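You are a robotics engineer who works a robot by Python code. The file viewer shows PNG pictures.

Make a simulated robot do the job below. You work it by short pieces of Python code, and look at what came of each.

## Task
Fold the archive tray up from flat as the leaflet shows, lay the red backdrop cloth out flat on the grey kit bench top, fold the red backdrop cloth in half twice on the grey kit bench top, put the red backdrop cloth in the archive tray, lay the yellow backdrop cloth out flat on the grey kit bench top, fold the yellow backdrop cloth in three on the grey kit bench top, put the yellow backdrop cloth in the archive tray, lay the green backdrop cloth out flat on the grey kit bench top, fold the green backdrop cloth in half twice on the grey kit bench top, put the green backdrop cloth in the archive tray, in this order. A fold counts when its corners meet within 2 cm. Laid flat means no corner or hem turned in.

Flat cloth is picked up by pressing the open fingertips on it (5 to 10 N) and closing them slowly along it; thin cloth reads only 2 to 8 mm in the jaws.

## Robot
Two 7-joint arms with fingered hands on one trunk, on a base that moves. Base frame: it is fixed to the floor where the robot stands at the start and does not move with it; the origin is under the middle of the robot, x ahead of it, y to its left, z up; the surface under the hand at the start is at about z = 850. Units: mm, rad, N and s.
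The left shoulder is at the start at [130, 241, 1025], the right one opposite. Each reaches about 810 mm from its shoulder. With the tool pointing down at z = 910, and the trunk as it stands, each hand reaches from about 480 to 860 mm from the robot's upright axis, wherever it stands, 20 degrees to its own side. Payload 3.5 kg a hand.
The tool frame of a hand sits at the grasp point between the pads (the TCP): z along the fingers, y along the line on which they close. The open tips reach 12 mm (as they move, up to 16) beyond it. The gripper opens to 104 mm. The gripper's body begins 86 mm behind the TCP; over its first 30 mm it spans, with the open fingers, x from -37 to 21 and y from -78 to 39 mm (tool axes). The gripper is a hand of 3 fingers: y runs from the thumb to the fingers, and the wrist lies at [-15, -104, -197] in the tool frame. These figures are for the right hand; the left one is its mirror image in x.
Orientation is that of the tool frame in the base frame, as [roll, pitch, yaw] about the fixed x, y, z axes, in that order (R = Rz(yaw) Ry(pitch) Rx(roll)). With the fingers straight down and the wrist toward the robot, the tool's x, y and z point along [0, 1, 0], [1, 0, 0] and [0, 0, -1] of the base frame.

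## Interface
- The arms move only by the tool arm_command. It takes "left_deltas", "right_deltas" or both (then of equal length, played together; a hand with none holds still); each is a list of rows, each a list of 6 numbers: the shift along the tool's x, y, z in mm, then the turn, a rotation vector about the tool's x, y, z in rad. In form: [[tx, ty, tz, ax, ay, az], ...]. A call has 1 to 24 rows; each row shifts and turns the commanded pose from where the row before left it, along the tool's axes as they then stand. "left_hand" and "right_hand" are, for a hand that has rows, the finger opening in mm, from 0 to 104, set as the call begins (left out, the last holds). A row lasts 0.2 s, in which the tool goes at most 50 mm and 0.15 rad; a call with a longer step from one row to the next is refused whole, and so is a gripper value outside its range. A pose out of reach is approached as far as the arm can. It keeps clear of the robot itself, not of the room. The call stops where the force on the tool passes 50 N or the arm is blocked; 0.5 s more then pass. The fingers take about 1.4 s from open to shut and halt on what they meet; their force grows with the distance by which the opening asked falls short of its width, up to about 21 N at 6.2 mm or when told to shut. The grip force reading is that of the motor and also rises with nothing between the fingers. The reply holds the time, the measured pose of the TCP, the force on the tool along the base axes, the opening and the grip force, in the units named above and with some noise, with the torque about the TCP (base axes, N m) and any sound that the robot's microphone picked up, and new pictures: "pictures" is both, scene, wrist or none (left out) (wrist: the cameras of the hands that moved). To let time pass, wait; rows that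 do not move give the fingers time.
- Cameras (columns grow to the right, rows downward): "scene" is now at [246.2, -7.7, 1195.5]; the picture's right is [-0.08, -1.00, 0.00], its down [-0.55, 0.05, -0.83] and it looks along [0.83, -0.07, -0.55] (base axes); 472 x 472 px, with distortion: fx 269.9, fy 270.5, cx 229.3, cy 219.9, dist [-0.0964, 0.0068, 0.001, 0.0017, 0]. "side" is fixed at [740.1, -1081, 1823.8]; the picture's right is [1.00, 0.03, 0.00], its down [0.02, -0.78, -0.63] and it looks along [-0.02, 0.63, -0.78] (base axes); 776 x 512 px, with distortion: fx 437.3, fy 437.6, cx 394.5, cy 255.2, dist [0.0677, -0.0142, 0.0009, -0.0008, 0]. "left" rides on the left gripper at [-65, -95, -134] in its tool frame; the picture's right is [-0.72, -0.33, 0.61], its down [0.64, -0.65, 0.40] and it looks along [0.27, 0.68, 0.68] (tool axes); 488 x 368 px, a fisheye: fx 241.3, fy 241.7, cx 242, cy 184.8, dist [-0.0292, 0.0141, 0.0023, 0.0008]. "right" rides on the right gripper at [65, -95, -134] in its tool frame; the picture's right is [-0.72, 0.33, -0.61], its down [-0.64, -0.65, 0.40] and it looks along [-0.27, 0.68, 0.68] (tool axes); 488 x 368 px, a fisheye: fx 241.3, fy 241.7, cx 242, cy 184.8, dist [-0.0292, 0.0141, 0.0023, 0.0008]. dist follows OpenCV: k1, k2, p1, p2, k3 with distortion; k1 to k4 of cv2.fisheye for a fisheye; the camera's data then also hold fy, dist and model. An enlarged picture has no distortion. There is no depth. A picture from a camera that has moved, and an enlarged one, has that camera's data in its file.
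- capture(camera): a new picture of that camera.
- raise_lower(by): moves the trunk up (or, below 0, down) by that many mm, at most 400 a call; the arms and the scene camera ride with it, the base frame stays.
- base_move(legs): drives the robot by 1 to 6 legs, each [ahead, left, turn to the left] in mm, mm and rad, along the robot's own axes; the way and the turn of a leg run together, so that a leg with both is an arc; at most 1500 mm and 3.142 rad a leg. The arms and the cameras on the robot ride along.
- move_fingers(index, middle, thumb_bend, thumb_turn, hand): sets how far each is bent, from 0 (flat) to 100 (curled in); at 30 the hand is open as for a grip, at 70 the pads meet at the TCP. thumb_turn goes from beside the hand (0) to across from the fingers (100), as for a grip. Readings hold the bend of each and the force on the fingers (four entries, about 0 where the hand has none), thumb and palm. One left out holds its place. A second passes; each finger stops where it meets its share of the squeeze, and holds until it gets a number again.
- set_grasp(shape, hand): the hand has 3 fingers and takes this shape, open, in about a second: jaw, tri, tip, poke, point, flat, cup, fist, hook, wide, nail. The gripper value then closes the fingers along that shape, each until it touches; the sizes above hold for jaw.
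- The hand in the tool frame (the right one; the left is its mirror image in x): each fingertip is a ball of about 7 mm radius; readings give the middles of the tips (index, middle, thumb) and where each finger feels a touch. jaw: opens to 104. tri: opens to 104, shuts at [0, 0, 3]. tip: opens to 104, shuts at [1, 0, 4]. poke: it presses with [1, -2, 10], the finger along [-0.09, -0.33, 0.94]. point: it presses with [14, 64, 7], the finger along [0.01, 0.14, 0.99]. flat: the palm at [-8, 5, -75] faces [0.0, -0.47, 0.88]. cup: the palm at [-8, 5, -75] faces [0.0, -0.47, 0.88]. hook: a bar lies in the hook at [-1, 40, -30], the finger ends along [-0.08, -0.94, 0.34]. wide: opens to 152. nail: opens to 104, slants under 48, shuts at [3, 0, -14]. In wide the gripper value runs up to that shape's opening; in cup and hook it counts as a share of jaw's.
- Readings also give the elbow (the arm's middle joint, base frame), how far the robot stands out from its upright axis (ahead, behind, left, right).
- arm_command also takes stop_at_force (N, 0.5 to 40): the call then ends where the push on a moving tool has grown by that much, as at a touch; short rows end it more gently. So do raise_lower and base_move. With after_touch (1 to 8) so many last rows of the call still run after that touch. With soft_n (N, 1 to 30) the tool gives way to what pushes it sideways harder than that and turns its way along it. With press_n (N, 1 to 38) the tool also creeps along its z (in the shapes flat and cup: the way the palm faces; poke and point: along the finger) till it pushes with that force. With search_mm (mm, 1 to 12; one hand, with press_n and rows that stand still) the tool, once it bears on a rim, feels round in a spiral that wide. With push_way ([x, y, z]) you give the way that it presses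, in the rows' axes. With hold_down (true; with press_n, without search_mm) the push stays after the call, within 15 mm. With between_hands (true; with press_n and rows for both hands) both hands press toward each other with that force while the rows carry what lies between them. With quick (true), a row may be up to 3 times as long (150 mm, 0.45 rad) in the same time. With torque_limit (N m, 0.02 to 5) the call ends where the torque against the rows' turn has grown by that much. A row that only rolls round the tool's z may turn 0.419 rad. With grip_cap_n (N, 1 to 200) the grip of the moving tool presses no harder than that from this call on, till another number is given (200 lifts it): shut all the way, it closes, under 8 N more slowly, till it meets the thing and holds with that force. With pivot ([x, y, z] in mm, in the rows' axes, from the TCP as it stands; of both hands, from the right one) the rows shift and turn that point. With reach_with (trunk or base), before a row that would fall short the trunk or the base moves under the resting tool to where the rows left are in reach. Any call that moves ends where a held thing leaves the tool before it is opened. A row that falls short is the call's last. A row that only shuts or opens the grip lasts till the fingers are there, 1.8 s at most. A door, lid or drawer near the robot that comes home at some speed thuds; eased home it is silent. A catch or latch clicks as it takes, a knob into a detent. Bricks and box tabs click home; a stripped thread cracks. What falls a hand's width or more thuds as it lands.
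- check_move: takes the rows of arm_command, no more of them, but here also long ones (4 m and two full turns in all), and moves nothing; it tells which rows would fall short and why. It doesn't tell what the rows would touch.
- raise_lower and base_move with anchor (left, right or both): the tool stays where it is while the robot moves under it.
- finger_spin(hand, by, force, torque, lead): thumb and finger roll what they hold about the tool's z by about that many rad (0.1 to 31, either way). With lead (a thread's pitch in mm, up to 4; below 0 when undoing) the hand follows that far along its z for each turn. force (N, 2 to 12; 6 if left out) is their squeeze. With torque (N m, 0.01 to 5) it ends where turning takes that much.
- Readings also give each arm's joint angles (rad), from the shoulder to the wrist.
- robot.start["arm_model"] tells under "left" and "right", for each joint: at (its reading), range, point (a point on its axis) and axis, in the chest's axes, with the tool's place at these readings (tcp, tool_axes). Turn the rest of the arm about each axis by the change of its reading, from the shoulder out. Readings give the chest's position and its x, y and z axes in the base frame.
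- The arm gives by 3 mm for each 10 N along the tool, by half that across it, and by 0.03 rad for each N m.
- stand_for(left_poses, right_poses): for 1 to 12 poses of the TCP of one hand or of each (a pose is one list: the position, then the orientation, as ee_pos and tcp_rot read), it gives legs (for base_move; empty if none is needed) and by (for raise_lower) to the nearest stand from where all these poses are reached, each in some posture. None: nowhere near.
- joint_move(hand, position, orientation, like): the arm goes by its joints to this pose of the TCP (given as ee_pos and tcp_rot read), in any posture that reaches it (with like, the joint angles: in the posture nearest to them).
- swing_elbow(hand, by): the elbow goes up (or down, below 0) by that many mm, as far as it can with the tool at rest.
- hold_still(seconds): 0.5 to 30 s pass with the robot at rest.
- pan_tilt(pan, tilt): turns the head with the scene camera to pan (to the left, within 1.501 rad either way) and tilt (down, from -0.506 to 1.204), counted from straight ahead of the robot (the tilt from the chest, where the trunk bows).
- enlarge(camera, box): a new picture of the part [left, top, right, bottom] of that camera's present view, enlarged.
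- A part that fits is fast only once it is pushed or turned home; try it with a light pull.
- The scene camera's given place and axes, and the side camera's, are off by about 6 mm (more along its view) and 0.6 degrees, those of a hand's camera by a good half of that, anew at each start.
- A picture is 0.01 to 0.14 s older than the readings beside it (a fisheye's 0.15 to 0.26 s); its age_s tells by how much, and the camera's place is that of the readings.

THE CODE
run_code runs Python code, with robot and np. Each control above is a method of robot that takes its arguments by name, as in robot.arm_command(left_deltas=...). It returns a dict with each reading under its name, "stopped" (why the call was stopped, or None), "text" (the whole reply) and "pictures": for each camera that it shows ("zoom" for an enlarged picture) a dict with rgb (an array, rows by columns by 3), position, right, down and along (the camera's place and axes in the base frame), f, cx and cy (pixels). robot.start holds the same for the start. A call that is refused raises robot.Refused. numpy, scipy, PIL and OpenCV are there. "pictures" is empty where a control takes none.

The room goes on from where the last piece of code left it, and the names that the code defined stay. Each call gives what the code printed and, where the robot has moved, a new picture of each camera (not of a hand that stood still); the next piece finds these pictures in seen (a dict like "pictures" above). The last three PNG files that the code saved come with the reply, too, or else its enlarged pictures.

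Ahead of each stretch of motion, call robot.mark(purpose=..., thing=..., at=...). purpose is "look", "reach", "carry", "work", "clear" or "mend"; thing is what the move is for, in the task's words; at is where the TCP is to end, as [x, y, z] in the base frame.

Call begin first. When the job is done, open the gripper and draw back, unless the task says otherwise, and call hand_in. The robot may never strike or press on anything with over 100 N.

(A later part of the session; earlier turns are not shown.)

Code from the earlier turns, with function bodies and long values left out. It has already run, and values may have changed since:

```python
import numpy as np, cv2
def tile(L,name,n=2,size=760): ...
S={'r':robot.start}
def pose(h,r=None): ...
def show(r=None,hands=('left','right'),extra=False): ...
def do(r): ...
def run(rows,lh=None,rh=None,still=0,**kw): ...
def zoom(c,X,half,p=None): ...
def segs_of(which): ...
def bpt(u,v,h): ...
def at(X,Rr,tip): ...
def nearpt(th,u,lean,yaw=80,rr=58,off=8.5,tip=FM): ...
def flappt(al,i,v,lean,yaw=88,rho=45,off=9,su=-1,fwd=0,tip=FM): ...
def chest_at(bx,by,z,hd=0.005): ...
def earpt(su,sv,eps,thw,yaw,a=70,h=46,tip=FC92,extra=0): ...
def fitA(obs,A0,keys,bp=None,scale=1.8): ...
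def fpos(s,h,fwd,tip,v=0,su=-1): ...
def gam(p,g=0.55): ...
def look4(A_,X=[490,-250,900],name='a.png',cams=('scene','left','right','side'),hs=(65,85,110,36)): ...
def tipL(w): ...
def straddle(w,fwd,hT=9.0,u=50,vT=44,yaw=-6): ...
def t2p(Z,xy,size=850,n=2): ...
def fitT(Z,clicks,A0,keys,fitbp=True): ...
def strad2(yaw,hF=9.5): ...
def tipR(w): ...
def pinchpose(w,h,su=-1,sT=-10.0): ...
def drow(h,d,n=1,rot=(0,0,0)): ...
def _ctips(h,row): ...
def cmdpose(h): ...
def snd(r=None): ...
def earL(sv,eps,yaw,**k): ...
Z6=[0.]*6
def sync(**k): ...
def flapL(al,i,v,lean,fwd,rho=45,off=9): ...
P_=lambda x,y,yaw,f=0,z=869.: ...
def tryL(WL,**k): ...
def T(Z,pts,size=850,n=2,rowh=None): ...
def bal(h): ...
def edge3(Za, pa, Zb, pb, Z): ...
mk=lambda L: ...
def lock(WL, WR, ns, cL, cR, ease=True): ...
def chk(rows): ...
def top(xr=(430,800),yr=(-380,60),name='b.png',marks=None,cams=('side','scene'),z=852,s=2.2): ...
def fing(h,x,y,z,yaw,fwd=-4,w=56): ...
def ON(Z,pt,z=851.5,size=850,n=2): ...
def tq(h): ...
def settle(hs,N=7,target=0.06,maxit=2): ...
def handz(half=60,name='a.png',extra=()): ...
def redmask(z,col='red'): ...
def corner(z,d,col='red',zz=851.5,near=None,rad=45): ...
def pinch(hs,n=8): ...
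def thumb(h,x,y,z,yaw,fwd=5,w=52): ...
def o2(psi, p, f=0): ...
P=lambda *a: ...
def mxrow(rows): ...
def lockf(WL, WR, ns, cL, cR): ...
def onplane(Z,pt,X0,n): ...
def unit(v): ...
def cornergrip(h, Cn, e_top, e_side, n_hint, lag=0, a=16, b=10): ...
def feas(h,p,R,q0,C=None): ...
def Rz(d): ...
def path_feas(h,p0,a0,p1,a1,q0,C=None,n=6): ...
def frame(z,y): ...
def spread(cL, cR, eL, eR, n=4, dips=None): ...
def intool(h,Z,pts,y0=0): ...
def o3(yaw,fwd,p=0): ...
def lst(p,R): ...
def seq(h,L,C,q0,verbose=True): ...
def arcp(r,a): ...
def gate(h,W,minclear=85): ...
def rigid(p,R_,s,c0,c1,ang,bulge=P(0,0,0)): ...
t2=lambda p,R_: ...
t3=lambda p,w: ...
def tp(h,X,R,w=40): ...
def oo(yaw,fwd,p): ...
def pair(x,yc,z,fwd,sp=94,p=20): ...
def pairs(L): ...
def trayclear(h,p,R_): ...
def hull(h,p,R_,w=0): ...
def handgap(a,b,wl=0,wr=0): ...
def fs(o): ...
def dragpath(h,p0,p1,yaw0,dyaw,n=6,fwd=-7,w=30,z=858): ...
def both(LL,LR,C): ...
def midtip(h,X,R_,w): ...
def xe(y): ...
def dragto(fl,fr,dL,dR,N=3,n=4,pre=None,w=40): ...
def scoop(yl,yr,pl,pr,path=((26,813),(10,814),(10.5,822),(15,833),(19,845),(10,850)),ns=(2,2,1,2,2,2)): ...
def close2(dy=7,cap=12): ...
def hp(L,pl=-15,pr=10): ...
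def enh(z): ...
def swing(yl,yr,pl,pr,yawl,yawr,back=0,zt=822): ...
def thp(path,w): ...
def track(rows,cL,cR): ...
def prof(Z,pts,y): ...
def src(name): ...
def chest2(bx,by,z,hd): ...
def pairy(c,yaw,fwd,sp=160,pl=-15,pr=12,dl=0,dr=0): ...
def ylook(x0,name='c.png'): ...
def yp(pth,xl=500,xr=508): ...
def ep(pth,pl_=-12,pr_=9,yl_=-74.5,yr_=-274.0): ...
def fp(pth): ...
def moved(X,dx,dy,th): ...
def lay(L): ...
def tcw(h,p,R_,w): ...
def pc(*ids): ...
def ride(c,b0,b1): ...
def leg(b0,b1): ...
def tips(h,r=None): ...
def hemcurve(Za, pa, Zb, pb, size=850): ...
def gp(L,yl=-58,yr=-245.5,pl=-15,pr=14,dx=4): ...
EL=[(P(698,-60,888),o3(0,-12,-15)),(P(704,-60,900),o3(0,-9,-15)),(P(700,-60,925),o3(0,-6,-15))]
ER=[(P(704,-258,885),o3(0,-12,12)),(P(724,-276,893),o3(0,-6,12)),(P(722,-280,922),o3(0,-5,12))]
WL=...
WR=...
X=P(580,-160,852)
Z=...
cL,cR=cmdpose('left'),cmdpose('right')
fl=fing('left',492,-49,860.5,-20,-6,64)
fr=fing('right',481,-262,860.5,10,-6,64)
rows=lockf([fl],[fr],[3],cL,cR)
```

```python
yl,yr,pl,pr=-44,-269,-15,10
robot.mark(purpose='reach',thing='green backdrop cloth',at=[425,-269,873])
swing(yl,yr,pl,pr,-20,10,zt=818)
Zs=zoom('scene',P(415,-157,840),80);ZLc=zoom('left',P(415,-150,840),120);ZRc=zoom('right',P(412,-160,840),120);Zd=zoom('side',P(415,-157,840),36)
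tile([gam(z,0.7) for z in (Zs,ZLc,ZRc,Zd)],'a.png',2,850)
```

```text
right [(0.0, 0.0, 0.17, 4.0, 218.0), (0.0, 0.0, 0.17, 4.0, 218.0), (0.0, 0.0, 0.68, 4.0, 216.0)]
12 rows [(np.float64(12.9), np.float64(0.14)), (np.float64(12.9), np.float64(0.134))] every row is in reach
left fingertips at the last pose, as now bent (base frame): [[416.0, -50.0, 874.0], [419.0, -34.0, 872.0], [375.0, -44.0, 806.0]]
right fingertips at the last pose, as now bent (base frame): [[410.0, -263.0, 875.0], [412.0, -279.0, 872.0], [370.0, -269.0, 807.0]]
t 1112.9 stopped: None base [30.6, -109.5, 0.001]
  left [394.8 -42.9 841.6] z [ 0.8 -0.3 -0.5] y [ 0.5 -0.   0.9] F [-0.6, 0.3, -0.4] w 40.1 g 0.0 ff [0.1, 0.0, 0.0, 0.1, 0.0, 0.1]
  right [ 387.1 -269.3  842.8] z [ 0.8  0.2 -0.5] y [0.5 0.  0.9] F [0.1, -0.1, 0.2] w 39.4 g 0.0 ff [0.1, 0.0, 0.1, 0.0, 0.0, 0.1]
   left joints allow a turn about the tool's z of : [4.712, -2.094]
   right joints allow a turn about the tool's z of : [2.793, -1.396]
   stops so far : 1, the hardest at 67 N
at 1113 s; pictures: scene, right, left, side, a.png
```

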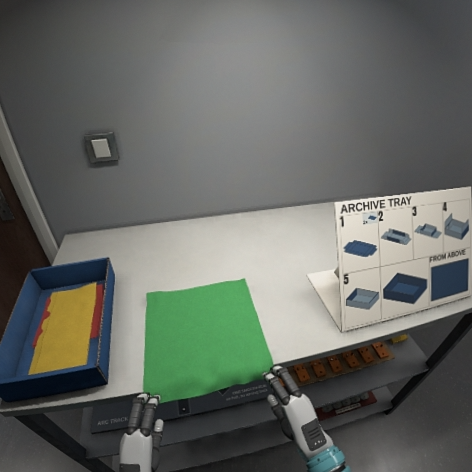

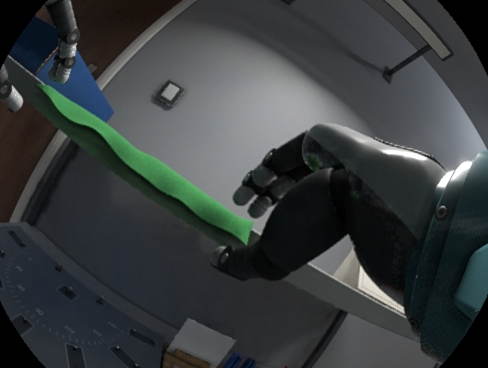

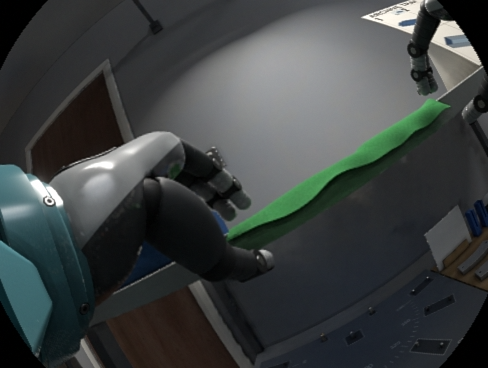

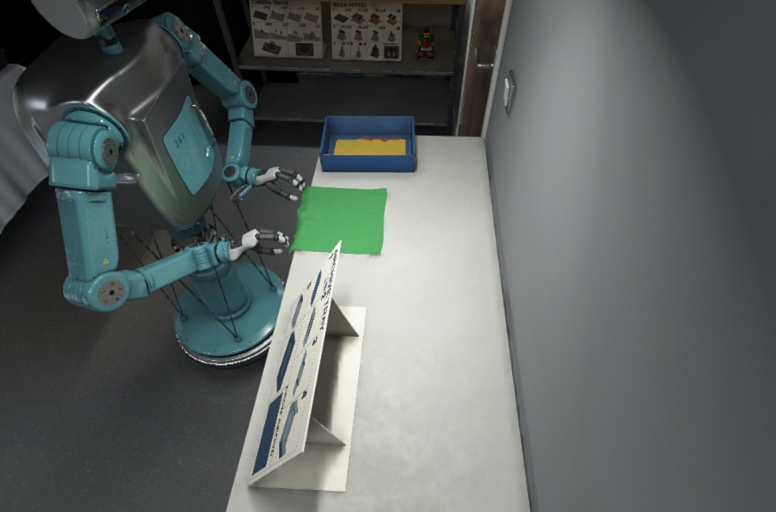

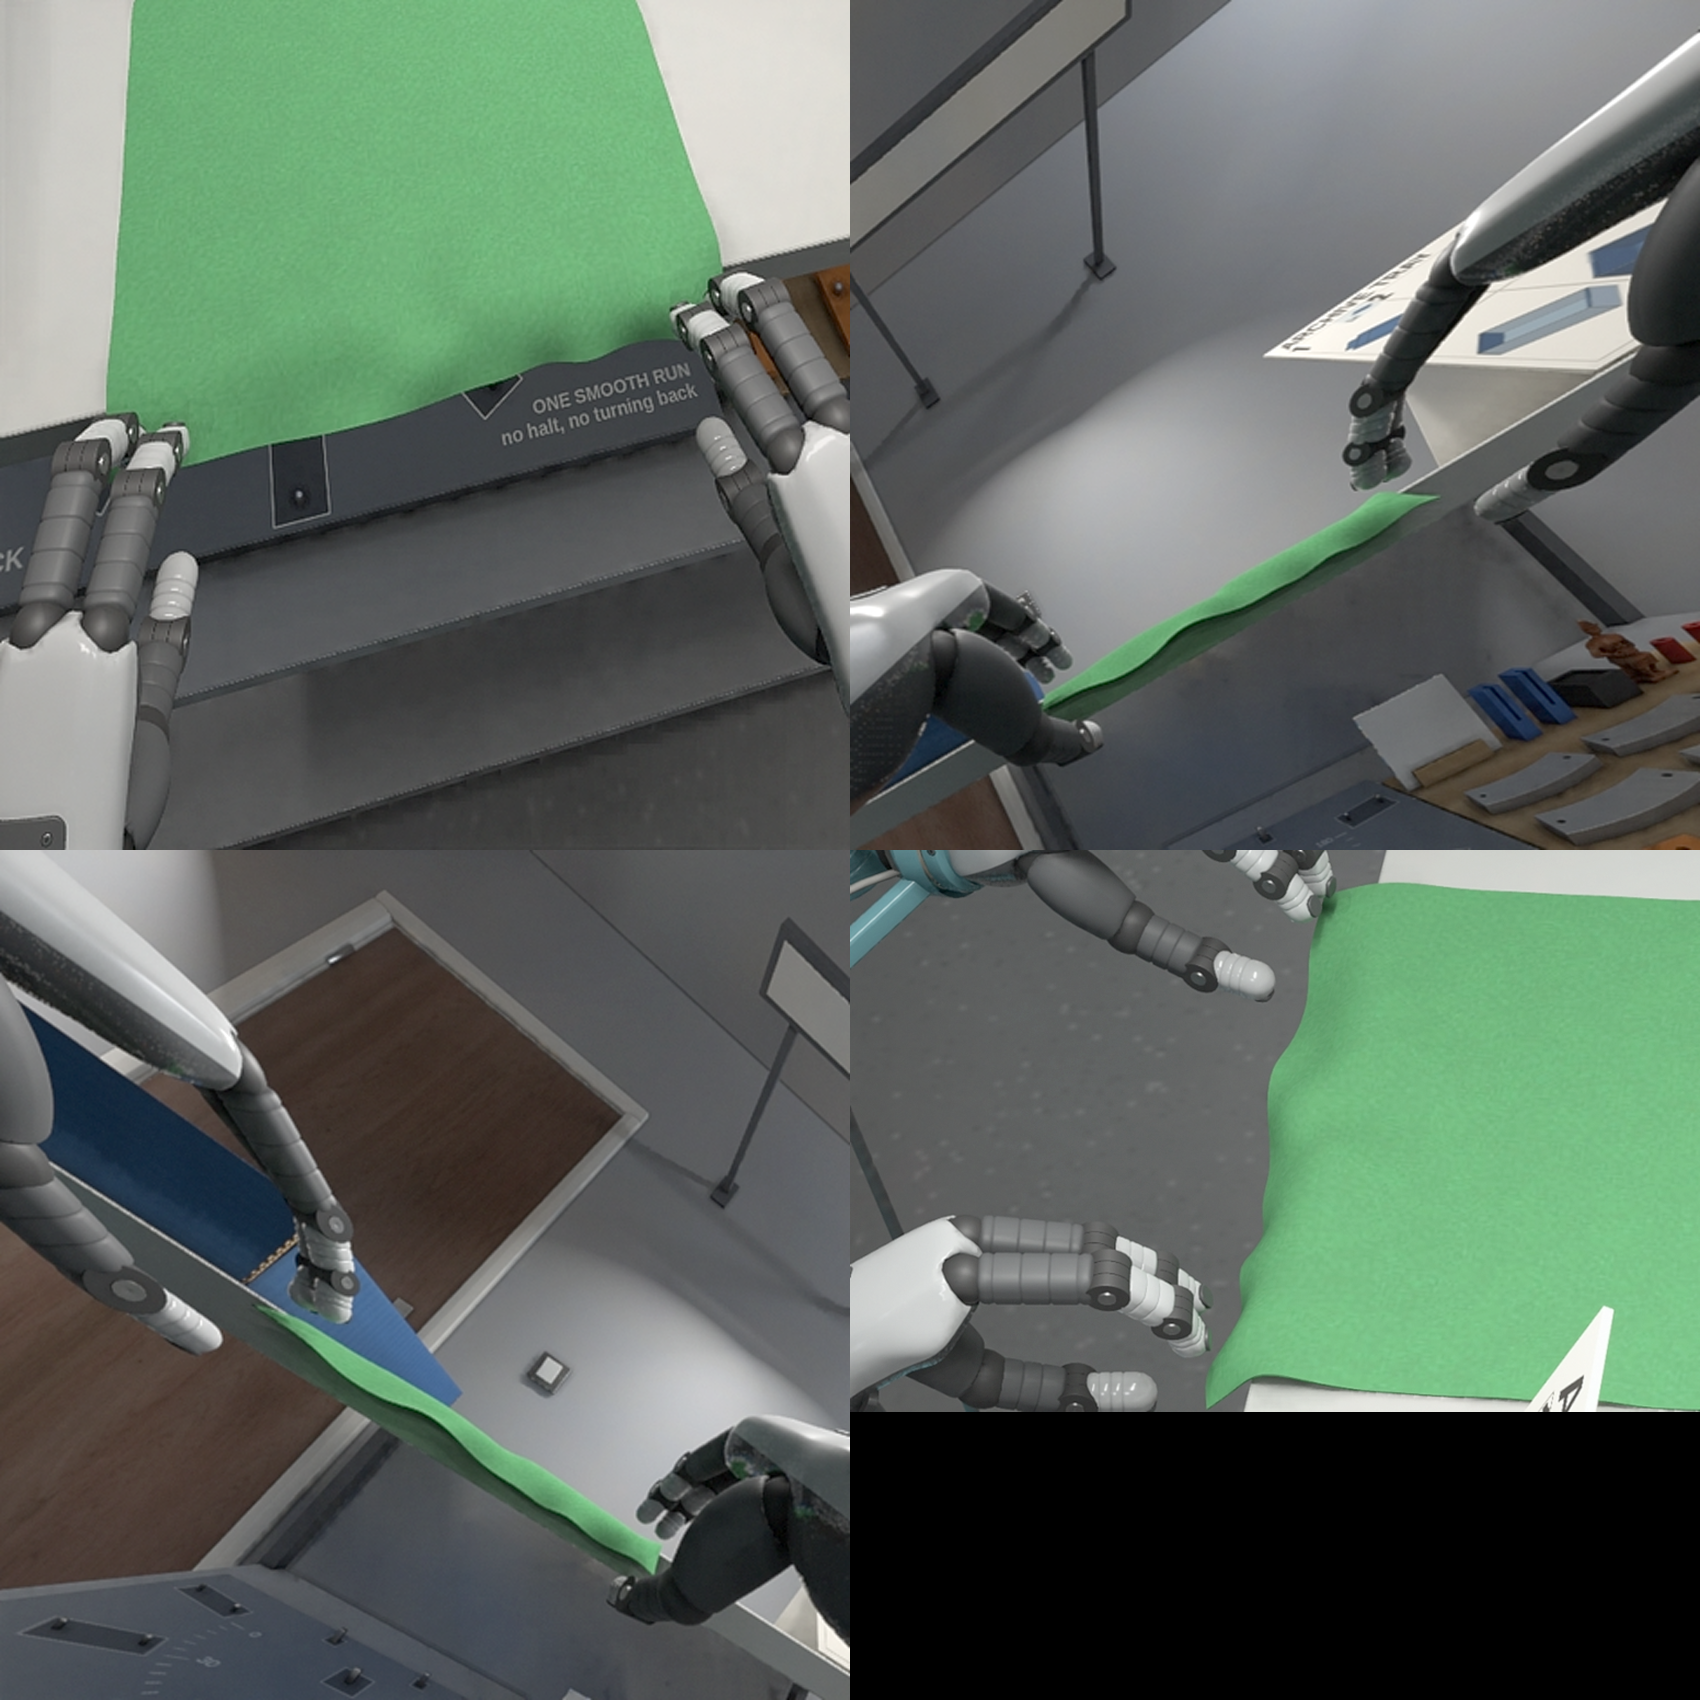

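```python
C_=T([Zs,ZLc,ZRc,Zd],[(1440,496),(1207,1407)])
scoop(yl,yr,pl,pr,path=((26,821),(10.5,824),(10.5,833),(12,843),(13.5,849),(12.5,854.5)),ns=(2,2,1,1,1,1))
Z=[zoom('side',P(420,-157,850),40),zoom('scene',P(420,-157,850),95),zoom('left',P(415,-55,855),60),zoom('right',P(410,-262,855),60)]
tile([gam(z,0.65) for z in Z],'a.png',2,850)
```

```text
[ 411.4 -288.6  833.6] [0.7 0.7] [[-3843.1, 4405.1], [416.8, -303.0]]
8 rows [(np.float64(16.0), np.float64(0.0)), (np.float64(15.3), np.float64(0.0))] every row is in reach
left fingertips at the last pose, as now bent (base frame): [[451.0, -51.0, 901.0], [454.0, -34.0, 899.0], [423.0, -45.0, 854.0]]
right fingertips at the last pose, as now bent (base frame): [[445.0, -263.0, 901.0], [447.0, -280.0, 900.0], [417.0, -269.0, 854.0]]
t 1116.3 stopped: None base [30.6, -109.5, 0.001]
  left [435.  -45.  879.7] z [ 0.8 -0.3 -0.5] y [ 0.5 -0.   0.9] F [-0.4, -0.9, -0.7] w 40.1 g 0.1 ff [0.0, 0.0, 0.1, 0.1, 0.0, 0.1]
  right [ 427.9 -268.7  880.2] z [ 0.8  0.2 -0.5] y [0.5 0.  0.9] F [0.0, -0.5, 0.6] w 39.4 g 0.1 ff [0.0, 0.1, 0.0, 0.1, 0.0, 0.1]
   left joints allow a turn about the tool's z of : [4.887, -2.443]
   right joints allow a turn about the tool's z of : [2.269, -1.396]
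   stops so far : 1, the hardest at 67 N
at 1116 s; pictures: scene, right, left, side, a.png
```

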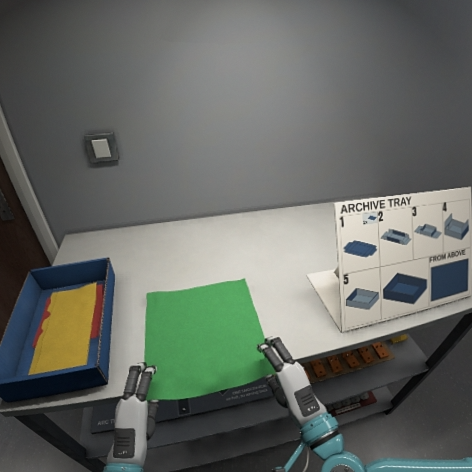

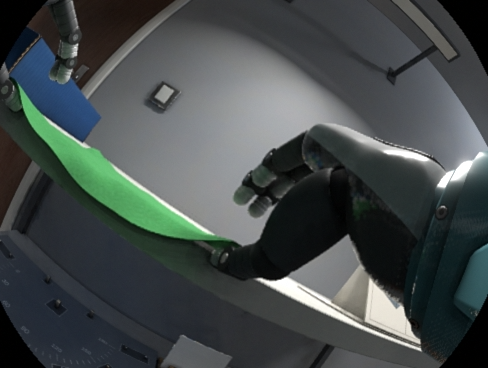

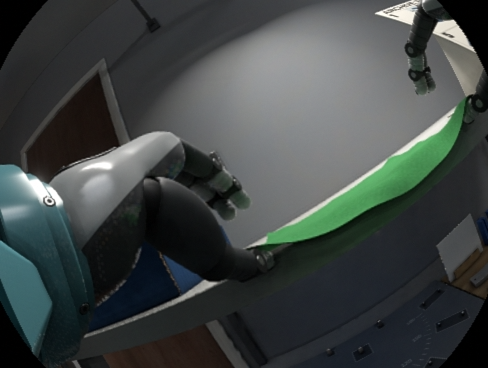

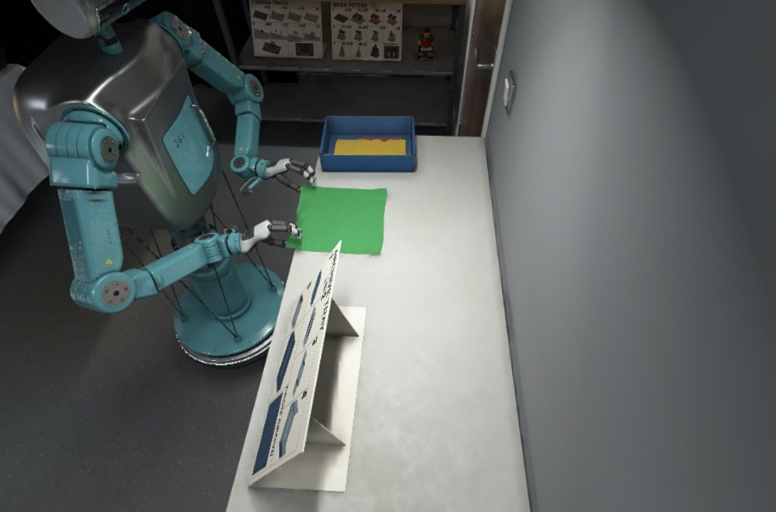

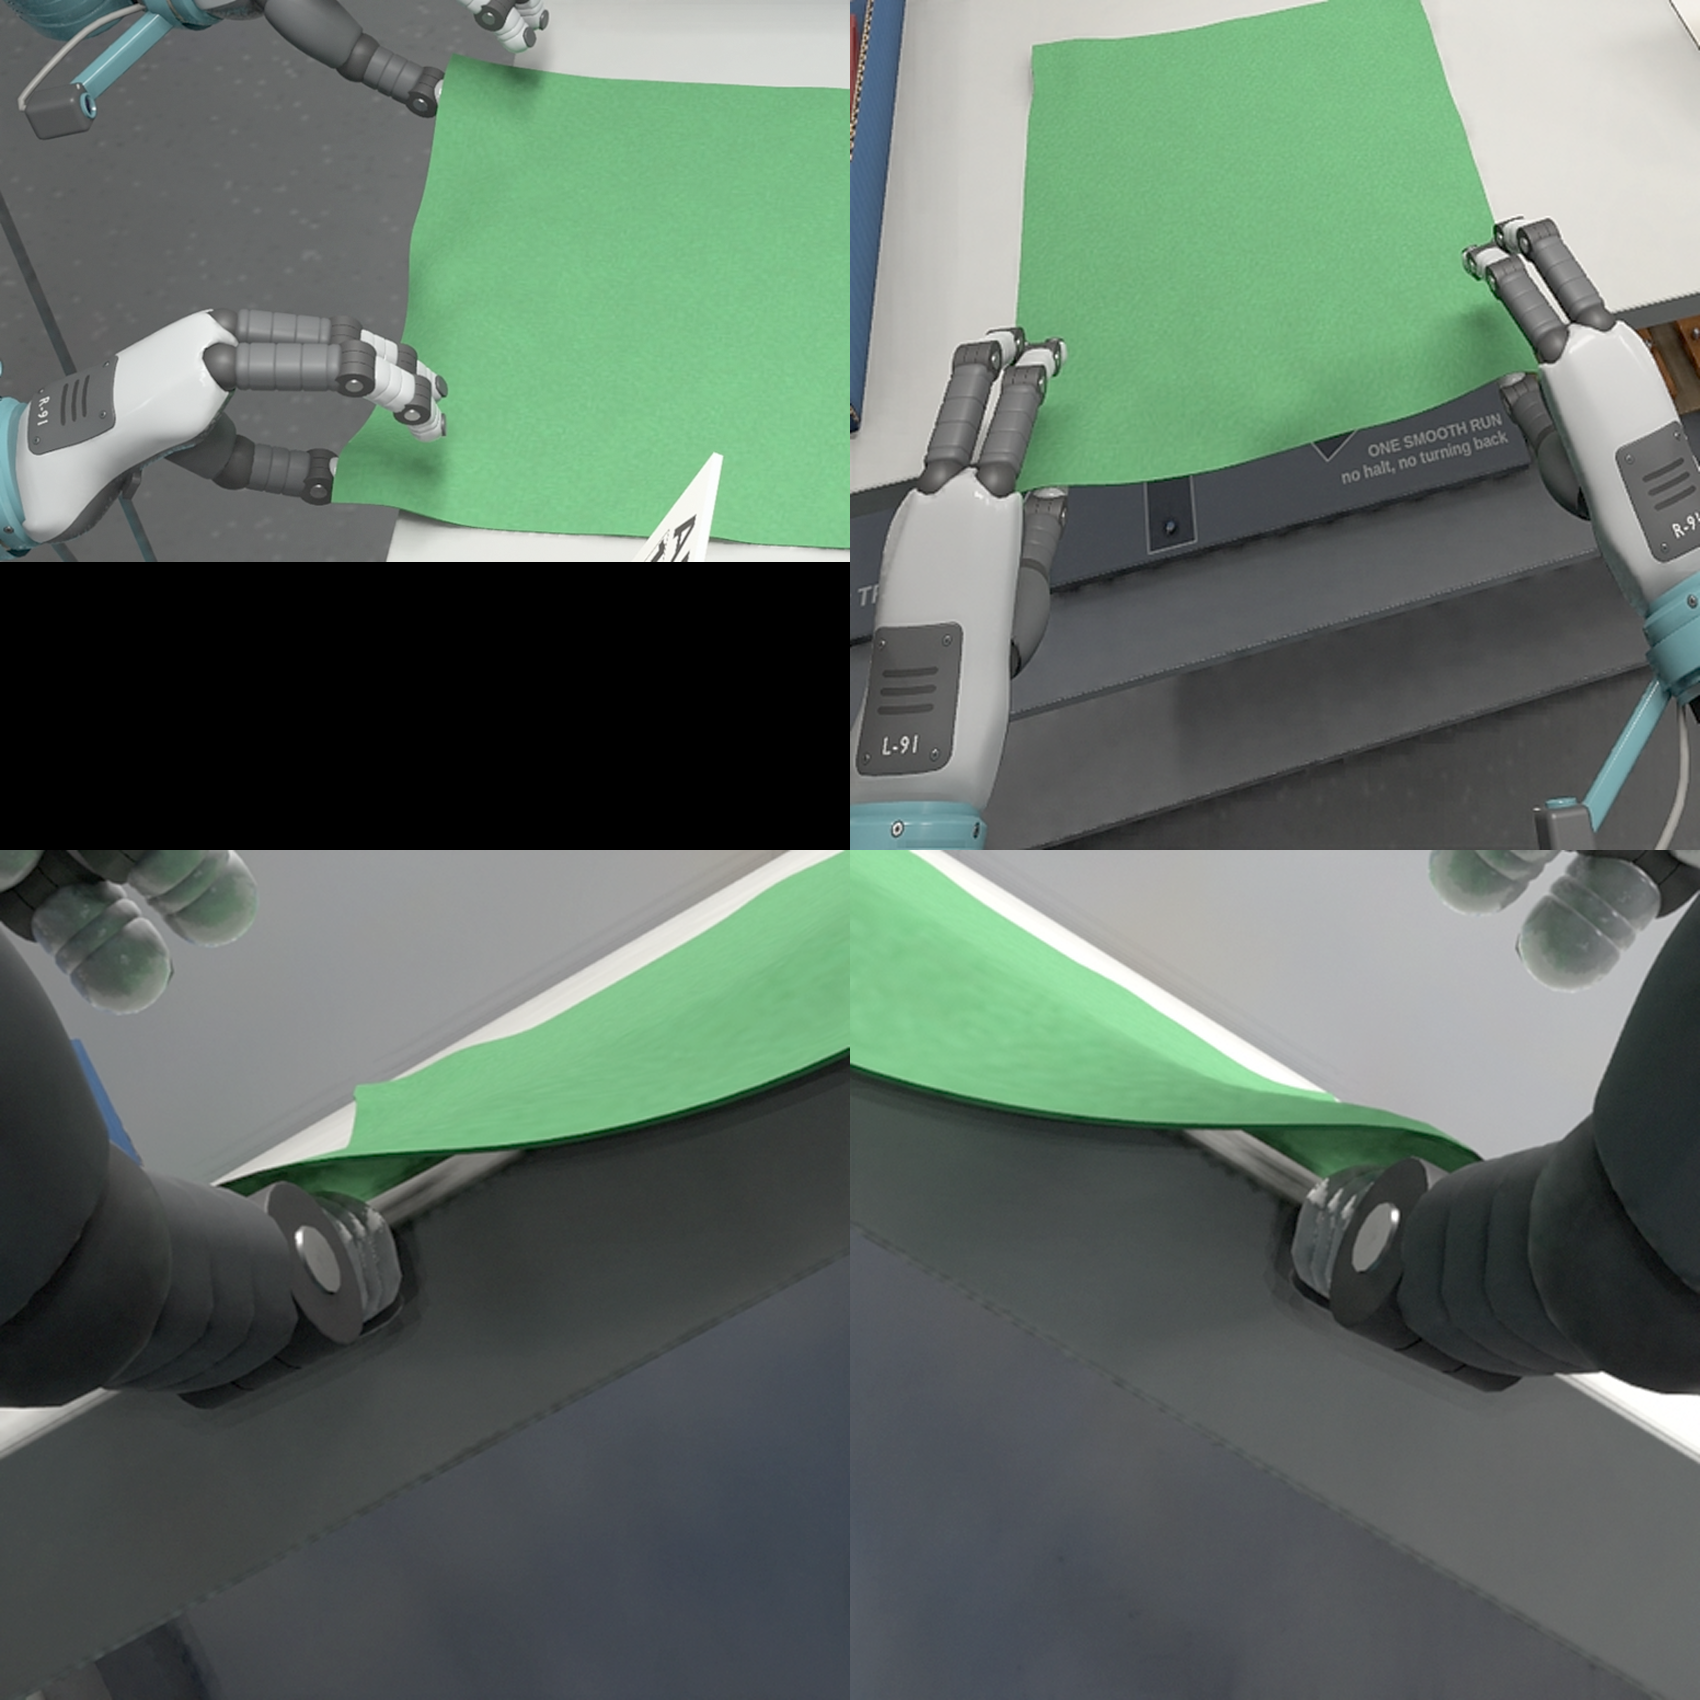

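```python
robot.mark(purpose='work',thing='green backdrop cloth',at=[652,-280,874])
close2(dy=7,cap=11)
cL,cR=cmdpose('left'),cmdpose('right');print(cL[0],cR[0])
arc=[(-90,901,45,1),(-57,929,28,3),(-22,946,12,5),(18,935,-2,7),(53,909,-13,9),(78,892,-18,10)]
WL=[(P(547+dx,-44.5-s,z),o3(0,f,-15)) for dx,z,f,s in arc];WR=[(P(541+dx,-268.5-s,z),o3(0,f,10)) for dx,z,f,s in arc]
rows=lockf(WL,WR,[3,3,3,3,3,3],cL,cR);rows={h:[Z6]+v for h,v in rows.items()}
gate('left',WL)
if gate('right',WR) and chk(rows) and max(S['r'][h+'_width'] for h in ('left','right'))<3:
    run(rows,lh=0,rh=0,still=1,grip_cap_n=12);show(S['r'])
X=P(620,-165,865)
Z=[zoom('side',X,42),zoom('scene',X,85),zoom('left',P(620,-60,865),110),zoom('right',P(620,-280,865),110)]
tile([gam(z,0.75) for z in Z],'a.png',2,850)
ZZ=top((480,740),(-330,10),s=2.2)
```

```text
t 1118.4 stopped: None base [30.6, -109.5, 0.001]
  left [431.7 -45.2 874.6] z [ 0.8 -0.3 -0.5] y [ 0.5 -0.   0.9] F [-0.3, -0.4, 0.0] w 0.0 g 10.8 ff [0.0, 0.1, 0.0, 0.0, 0.0, 0.1]
  right [ 424.4 -270.3  873.1] z [ 0.8  0.2 -0.5] y [0.5 0.  0.9] F [-0.6, 1.2, 0.3] w 0.0 g 11.1 ff [0.0, 0.1, 0.1, 0.0, 0.0, 0.0]
   left_mean force : [0.03, 0.16, -0.06]
   right_mean force : [-0.08, -0.04, -0.17]
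   left joints allow a turn about the tool's z of : [4.887, -2.269]
   right joints allow a turn about the tool's z of : [2.269, -1.396]
   stops so far : 1, the hardest at 67 N
[431.7 -43.4 873.8] [ 424.9 -268.8  873.4]
left [(0.0, 0.0, 0.44, 4.0, 430.0), (0.0, 0.0, 0.33, 4.0, 427.0), (0.0, 0.0, 0.45, 4.0, 425.0), (0.0, 0.0, 0.77, 4.0, 426.0), (0.0, 0.0, 0.77, 2.0, 432.0), (0.0, 0.0, 0.64, 2.0, 439.0)]
right [(0.0, 0.0, 0.34, 4.0, 206.0), (0.0, 0.0, 0.22, 4.0, 201.0), (0.0, 0.0, 0.34, 4.0, 194.0), (0.0, 0.0, 0.66, 4.0, 180.0), (0.0, 0.0, 0.7, 6.0, 154.0), (0.0, 0.0, 0.71, 6.0, 137.0)]
19 rows [(np.float64(15.5), np.float64(0.102)), (np.float64(15.5), np.float64(0.102))] every row is in reach
left fingertips at the last pose, as now bent (base frame): [[628.0, -62.0, 888.0], [624.0, -46.0, 885.0], [617.0, -55.0, 891.0]]
right fingertips at the last pose, as now bent (base frame): [[620.0, -271.0, 889.0], [617.0, -289.0, 886.0], [609.0, -280.0, 891.0]]
t 1119.8 stopped: stopped in row 3 (left hand): the force on the tool passed its limit at 62 N (the readings are from after the stop); the commanded pose is now the measured one base [30.6, -109.5, 0.001]
  left [431.6 -45.6 874.9] z [ 0.8 -0.3 -0.5] y [ 0.5 -0.   0.9] F [-0.3, -0.5, -0.8] w 0.0 g 11.8 ff [0.1, 0.0, 0.0, 0.0, 0.0, 0.1]
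  right [ 426.2 -268.4  874.8] z [ 0.8  0.2 -0.5] y [0.5 0.  0.8] F [-0.7, -0.3, -0.4] w 0.0 g 11.7 ff [0.1, 0.1, 0.0, 0.1, 0.0, 0.1]
   left joints allow a turn about the tool's z of : [4.887, -2.269]
   right joints allow a turn about the tool's z of : [2.269, -1.396]
   stops so far : 2, the hardest at 67 N
   stopped in row 3 (left hand) : the force on the tool passed its limit at 62 N (the readings are from after the stop); the commanded pose is now the measured one
at 1122 s; hardest force stop 62 N; pictures: scene, right, left, side, a.png, b.png
```

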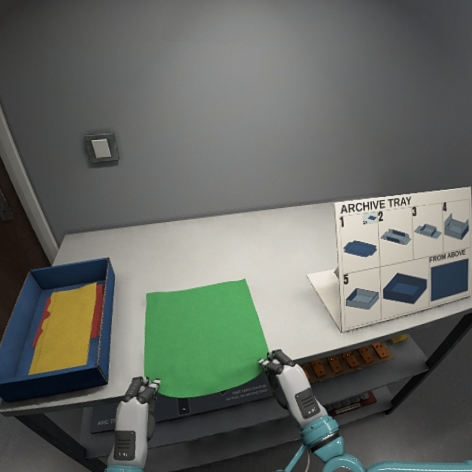

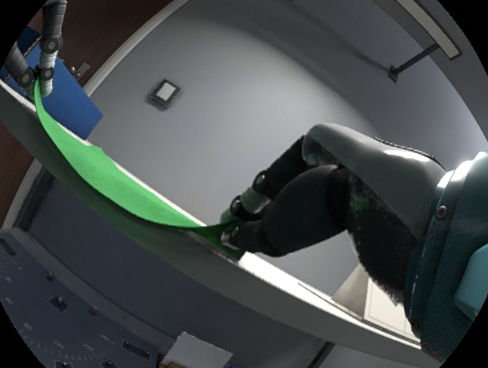

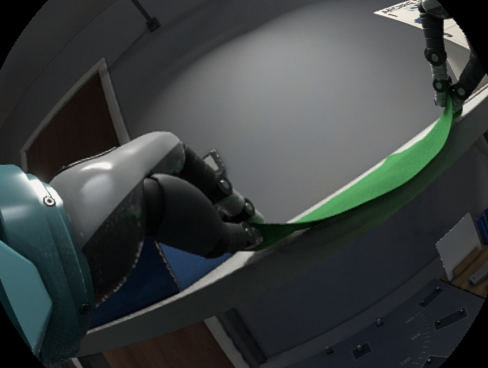

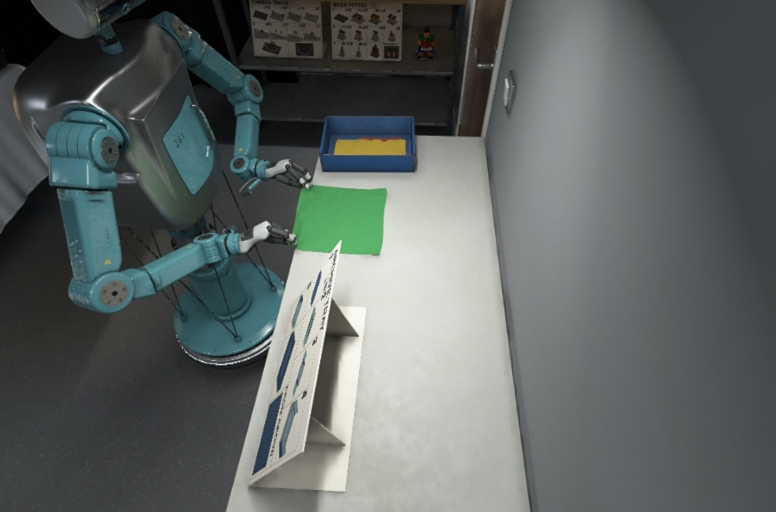

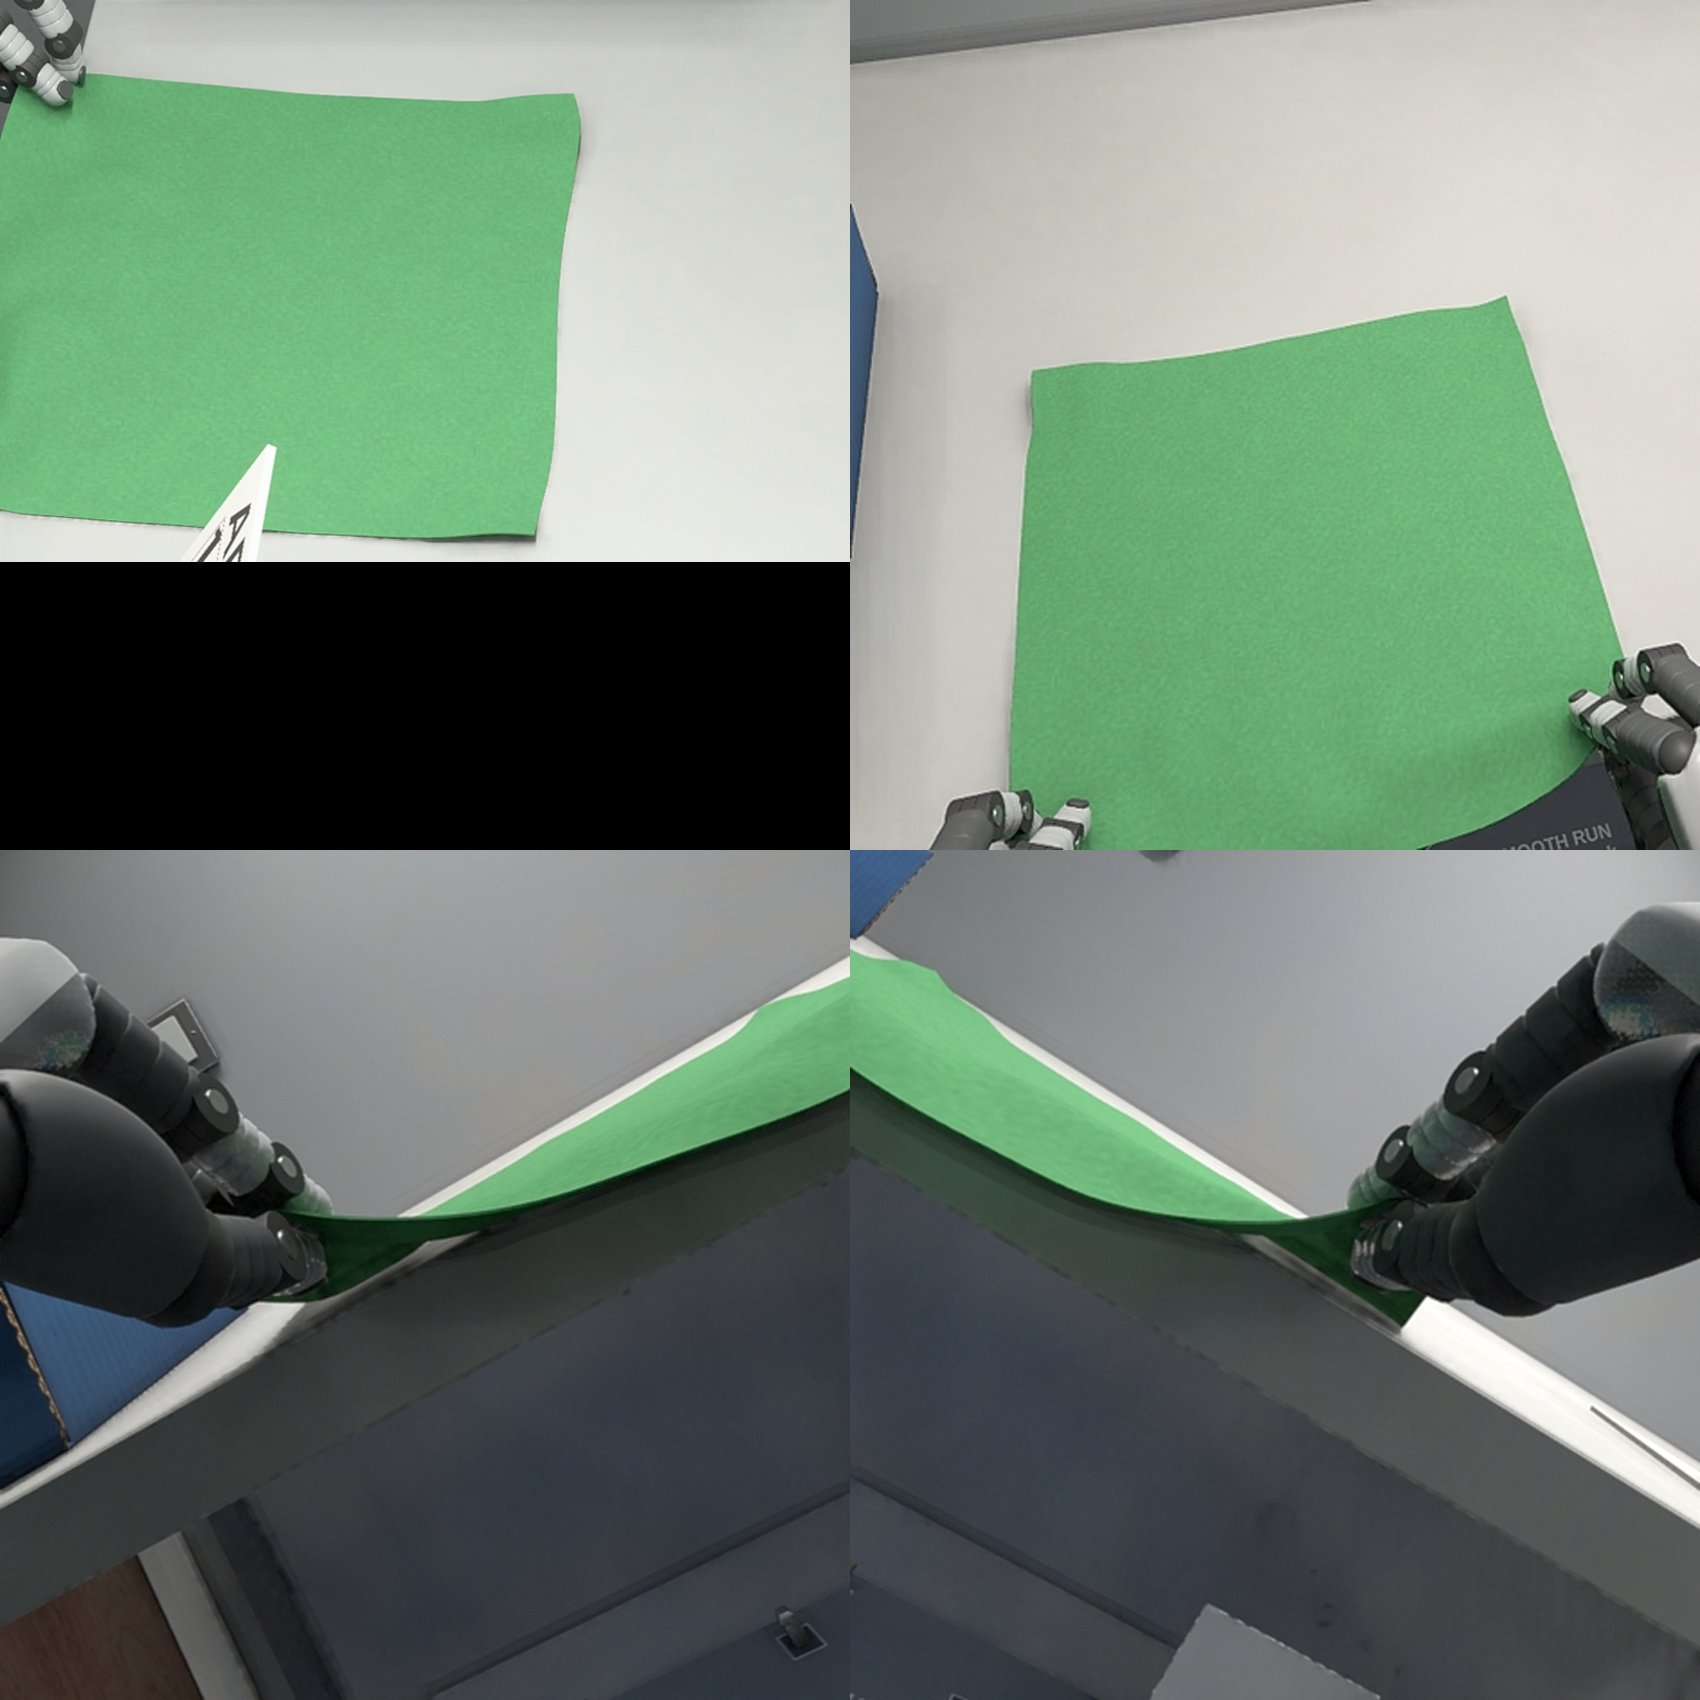

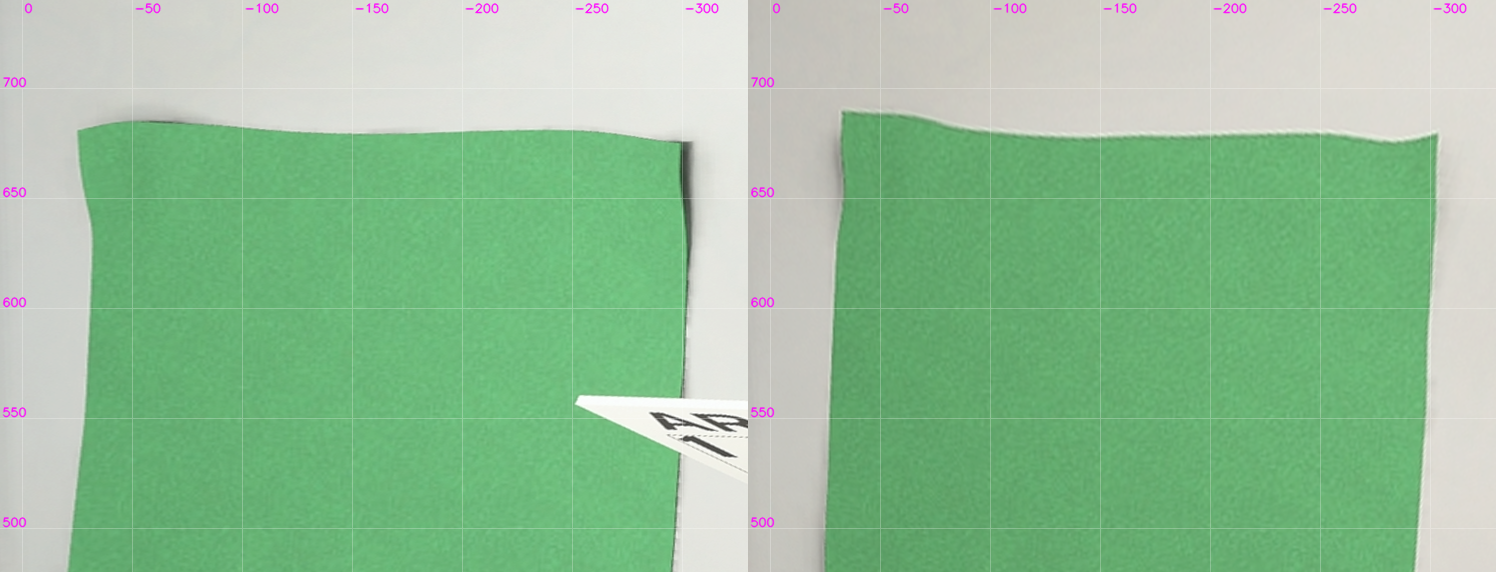

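```python
show(S['r'],extra=True)
for k in S['r']:
    if k.startswith('left') and k not in ('left_joint angles',): print(k,S['r'][k])
print(S['r'].get('chest'),[ (k,S['r'][k]) for k in S['r'] if 'sound' in k or 'stands' in k])
pL,RL_=pose('left')
print([(i,np.round(X,0).tolist(),r_) for i,(X,r_) in enumerate(hull('left',pL,RL_,0))])
Z=[zoom('side',pL,12),zoom('side',pL+P(-130,10,10),40),zoom('right',pL,30),zoom('scene',pL,30)]
tile([gam(z,0.55) for z in Z],'a.png',2,850)
```

```text
t 1119.8 stopped: stopped in row 3 (left hand): the force on the tool passed its limit at 62 N (the readings are from after the stop); the commanded pose is now the measured one base [30.6, -109.5, 0.001]
  left [431.6 -45.6 874.9] z [ 0.8 -0.3 -0.5] y [ 0.5 -0.   0.9] F [-0.3, -0.5, -0.8] w 0.0 g 11.8 ff [0.1, 0.0, 0.0, 0.0, 0.0, 0.1]
    q [0.525, 0.588, -1.655, 1.829, -1.37, -1.356, 2.075] elbow [192.0, 275.8, 998.2] tips [[434.5, -54.2, 876.9], [438.4, -35.3, 872.5], [431.0, -46.6, 867.0]]
  right [ 426.2 -268.4  874.8] z [ 0.8  0.2 -0.5] y [0.5 0.  0.8] F [-0.7, -0.3, -0.4] w 0.0 g 11.7 ff [0.1, 0.1, 0.0, 0.1, 0.0, 0.1]
    q [0.024, 0.756, -1.044, 1.939, -1.609, -1.016, 2.121] elbow [80.7, -539.4, 1006.3] tips [[428.9, -260.2, 874.6], [431.5, -280.0, 871.7], [424.7, -268.3, 864.6]]
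   left joints allow a turn about the tool's z of : [4.887, -2.269]
   right joints allow a turn about the tool's z of : [2.269, -1.396]
   stops so far : 2, the hardest at 67 N
   stopped in row 3 (left hand) : the force on the tool passed its limit at 62 N (the readings are from after the stop); the commanded pose is now the measured one
left_ee_pos [431.6, -45.6, 874.9]
left_tcp_rot [2.101, 0.132, 1.348]
left_contact_force [-0.3, -0.5, -0.8]
left_wrist_torque [-0.01, 0.03, -0.02]
left_width 0.0
left_grasp_force 11.8
left_shape jaw
left_bend [69.0, 72.0, 70.0, 100.0]
left_finger forces [0.1, 0.0, 0.0, 0.0, 0.0, 0.1]
left_fingertips [[-7.9, 3.2, 3.6], [11.8, 1.5, 4.2], [-0.1, -7.1, 3.7]]
left_elbow [192.0, 275.8, 998.2]
left joints allow a turn about the tool's z of [4.887, -2.269]
None [('stands out', [422.0, 240.0, 445.0, 502.0])]
[(0, [430.0, -46.0, 867.0], 8), (1, [437.0, -52.0, 880.0], 8), (2, [441.0, -36.0, 877.0], 8), (3, [409.0, -42.0, 863.0], 10), (4, [375.0, -35.0, 860.0], 11), (5, [345.0, -27.0, 867.0], 17), (6, [319.0, -15.0, 873.0], 19), (7, [433.0, -27.0, 907.0], 9), (8, [414.0, -16.0, 930.0], 10), (9, [408.0, -41.0, 934.0], 10), (10, [369.0, -2.0, 939.0], 17), (11, [334.0, -0.0, 911.0], 20), (12, [292.0, -1.0, 892.0], 34), (13, [256.0, 8.0, 888.0], 36), (14, [218.0, 19.0, 883.0], 44), (15, [257.0, -74.0, 869.0], 21), (16, [264.0, -44.0, 877.0], 10)]
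at 1122 s; pictures: a.png
```

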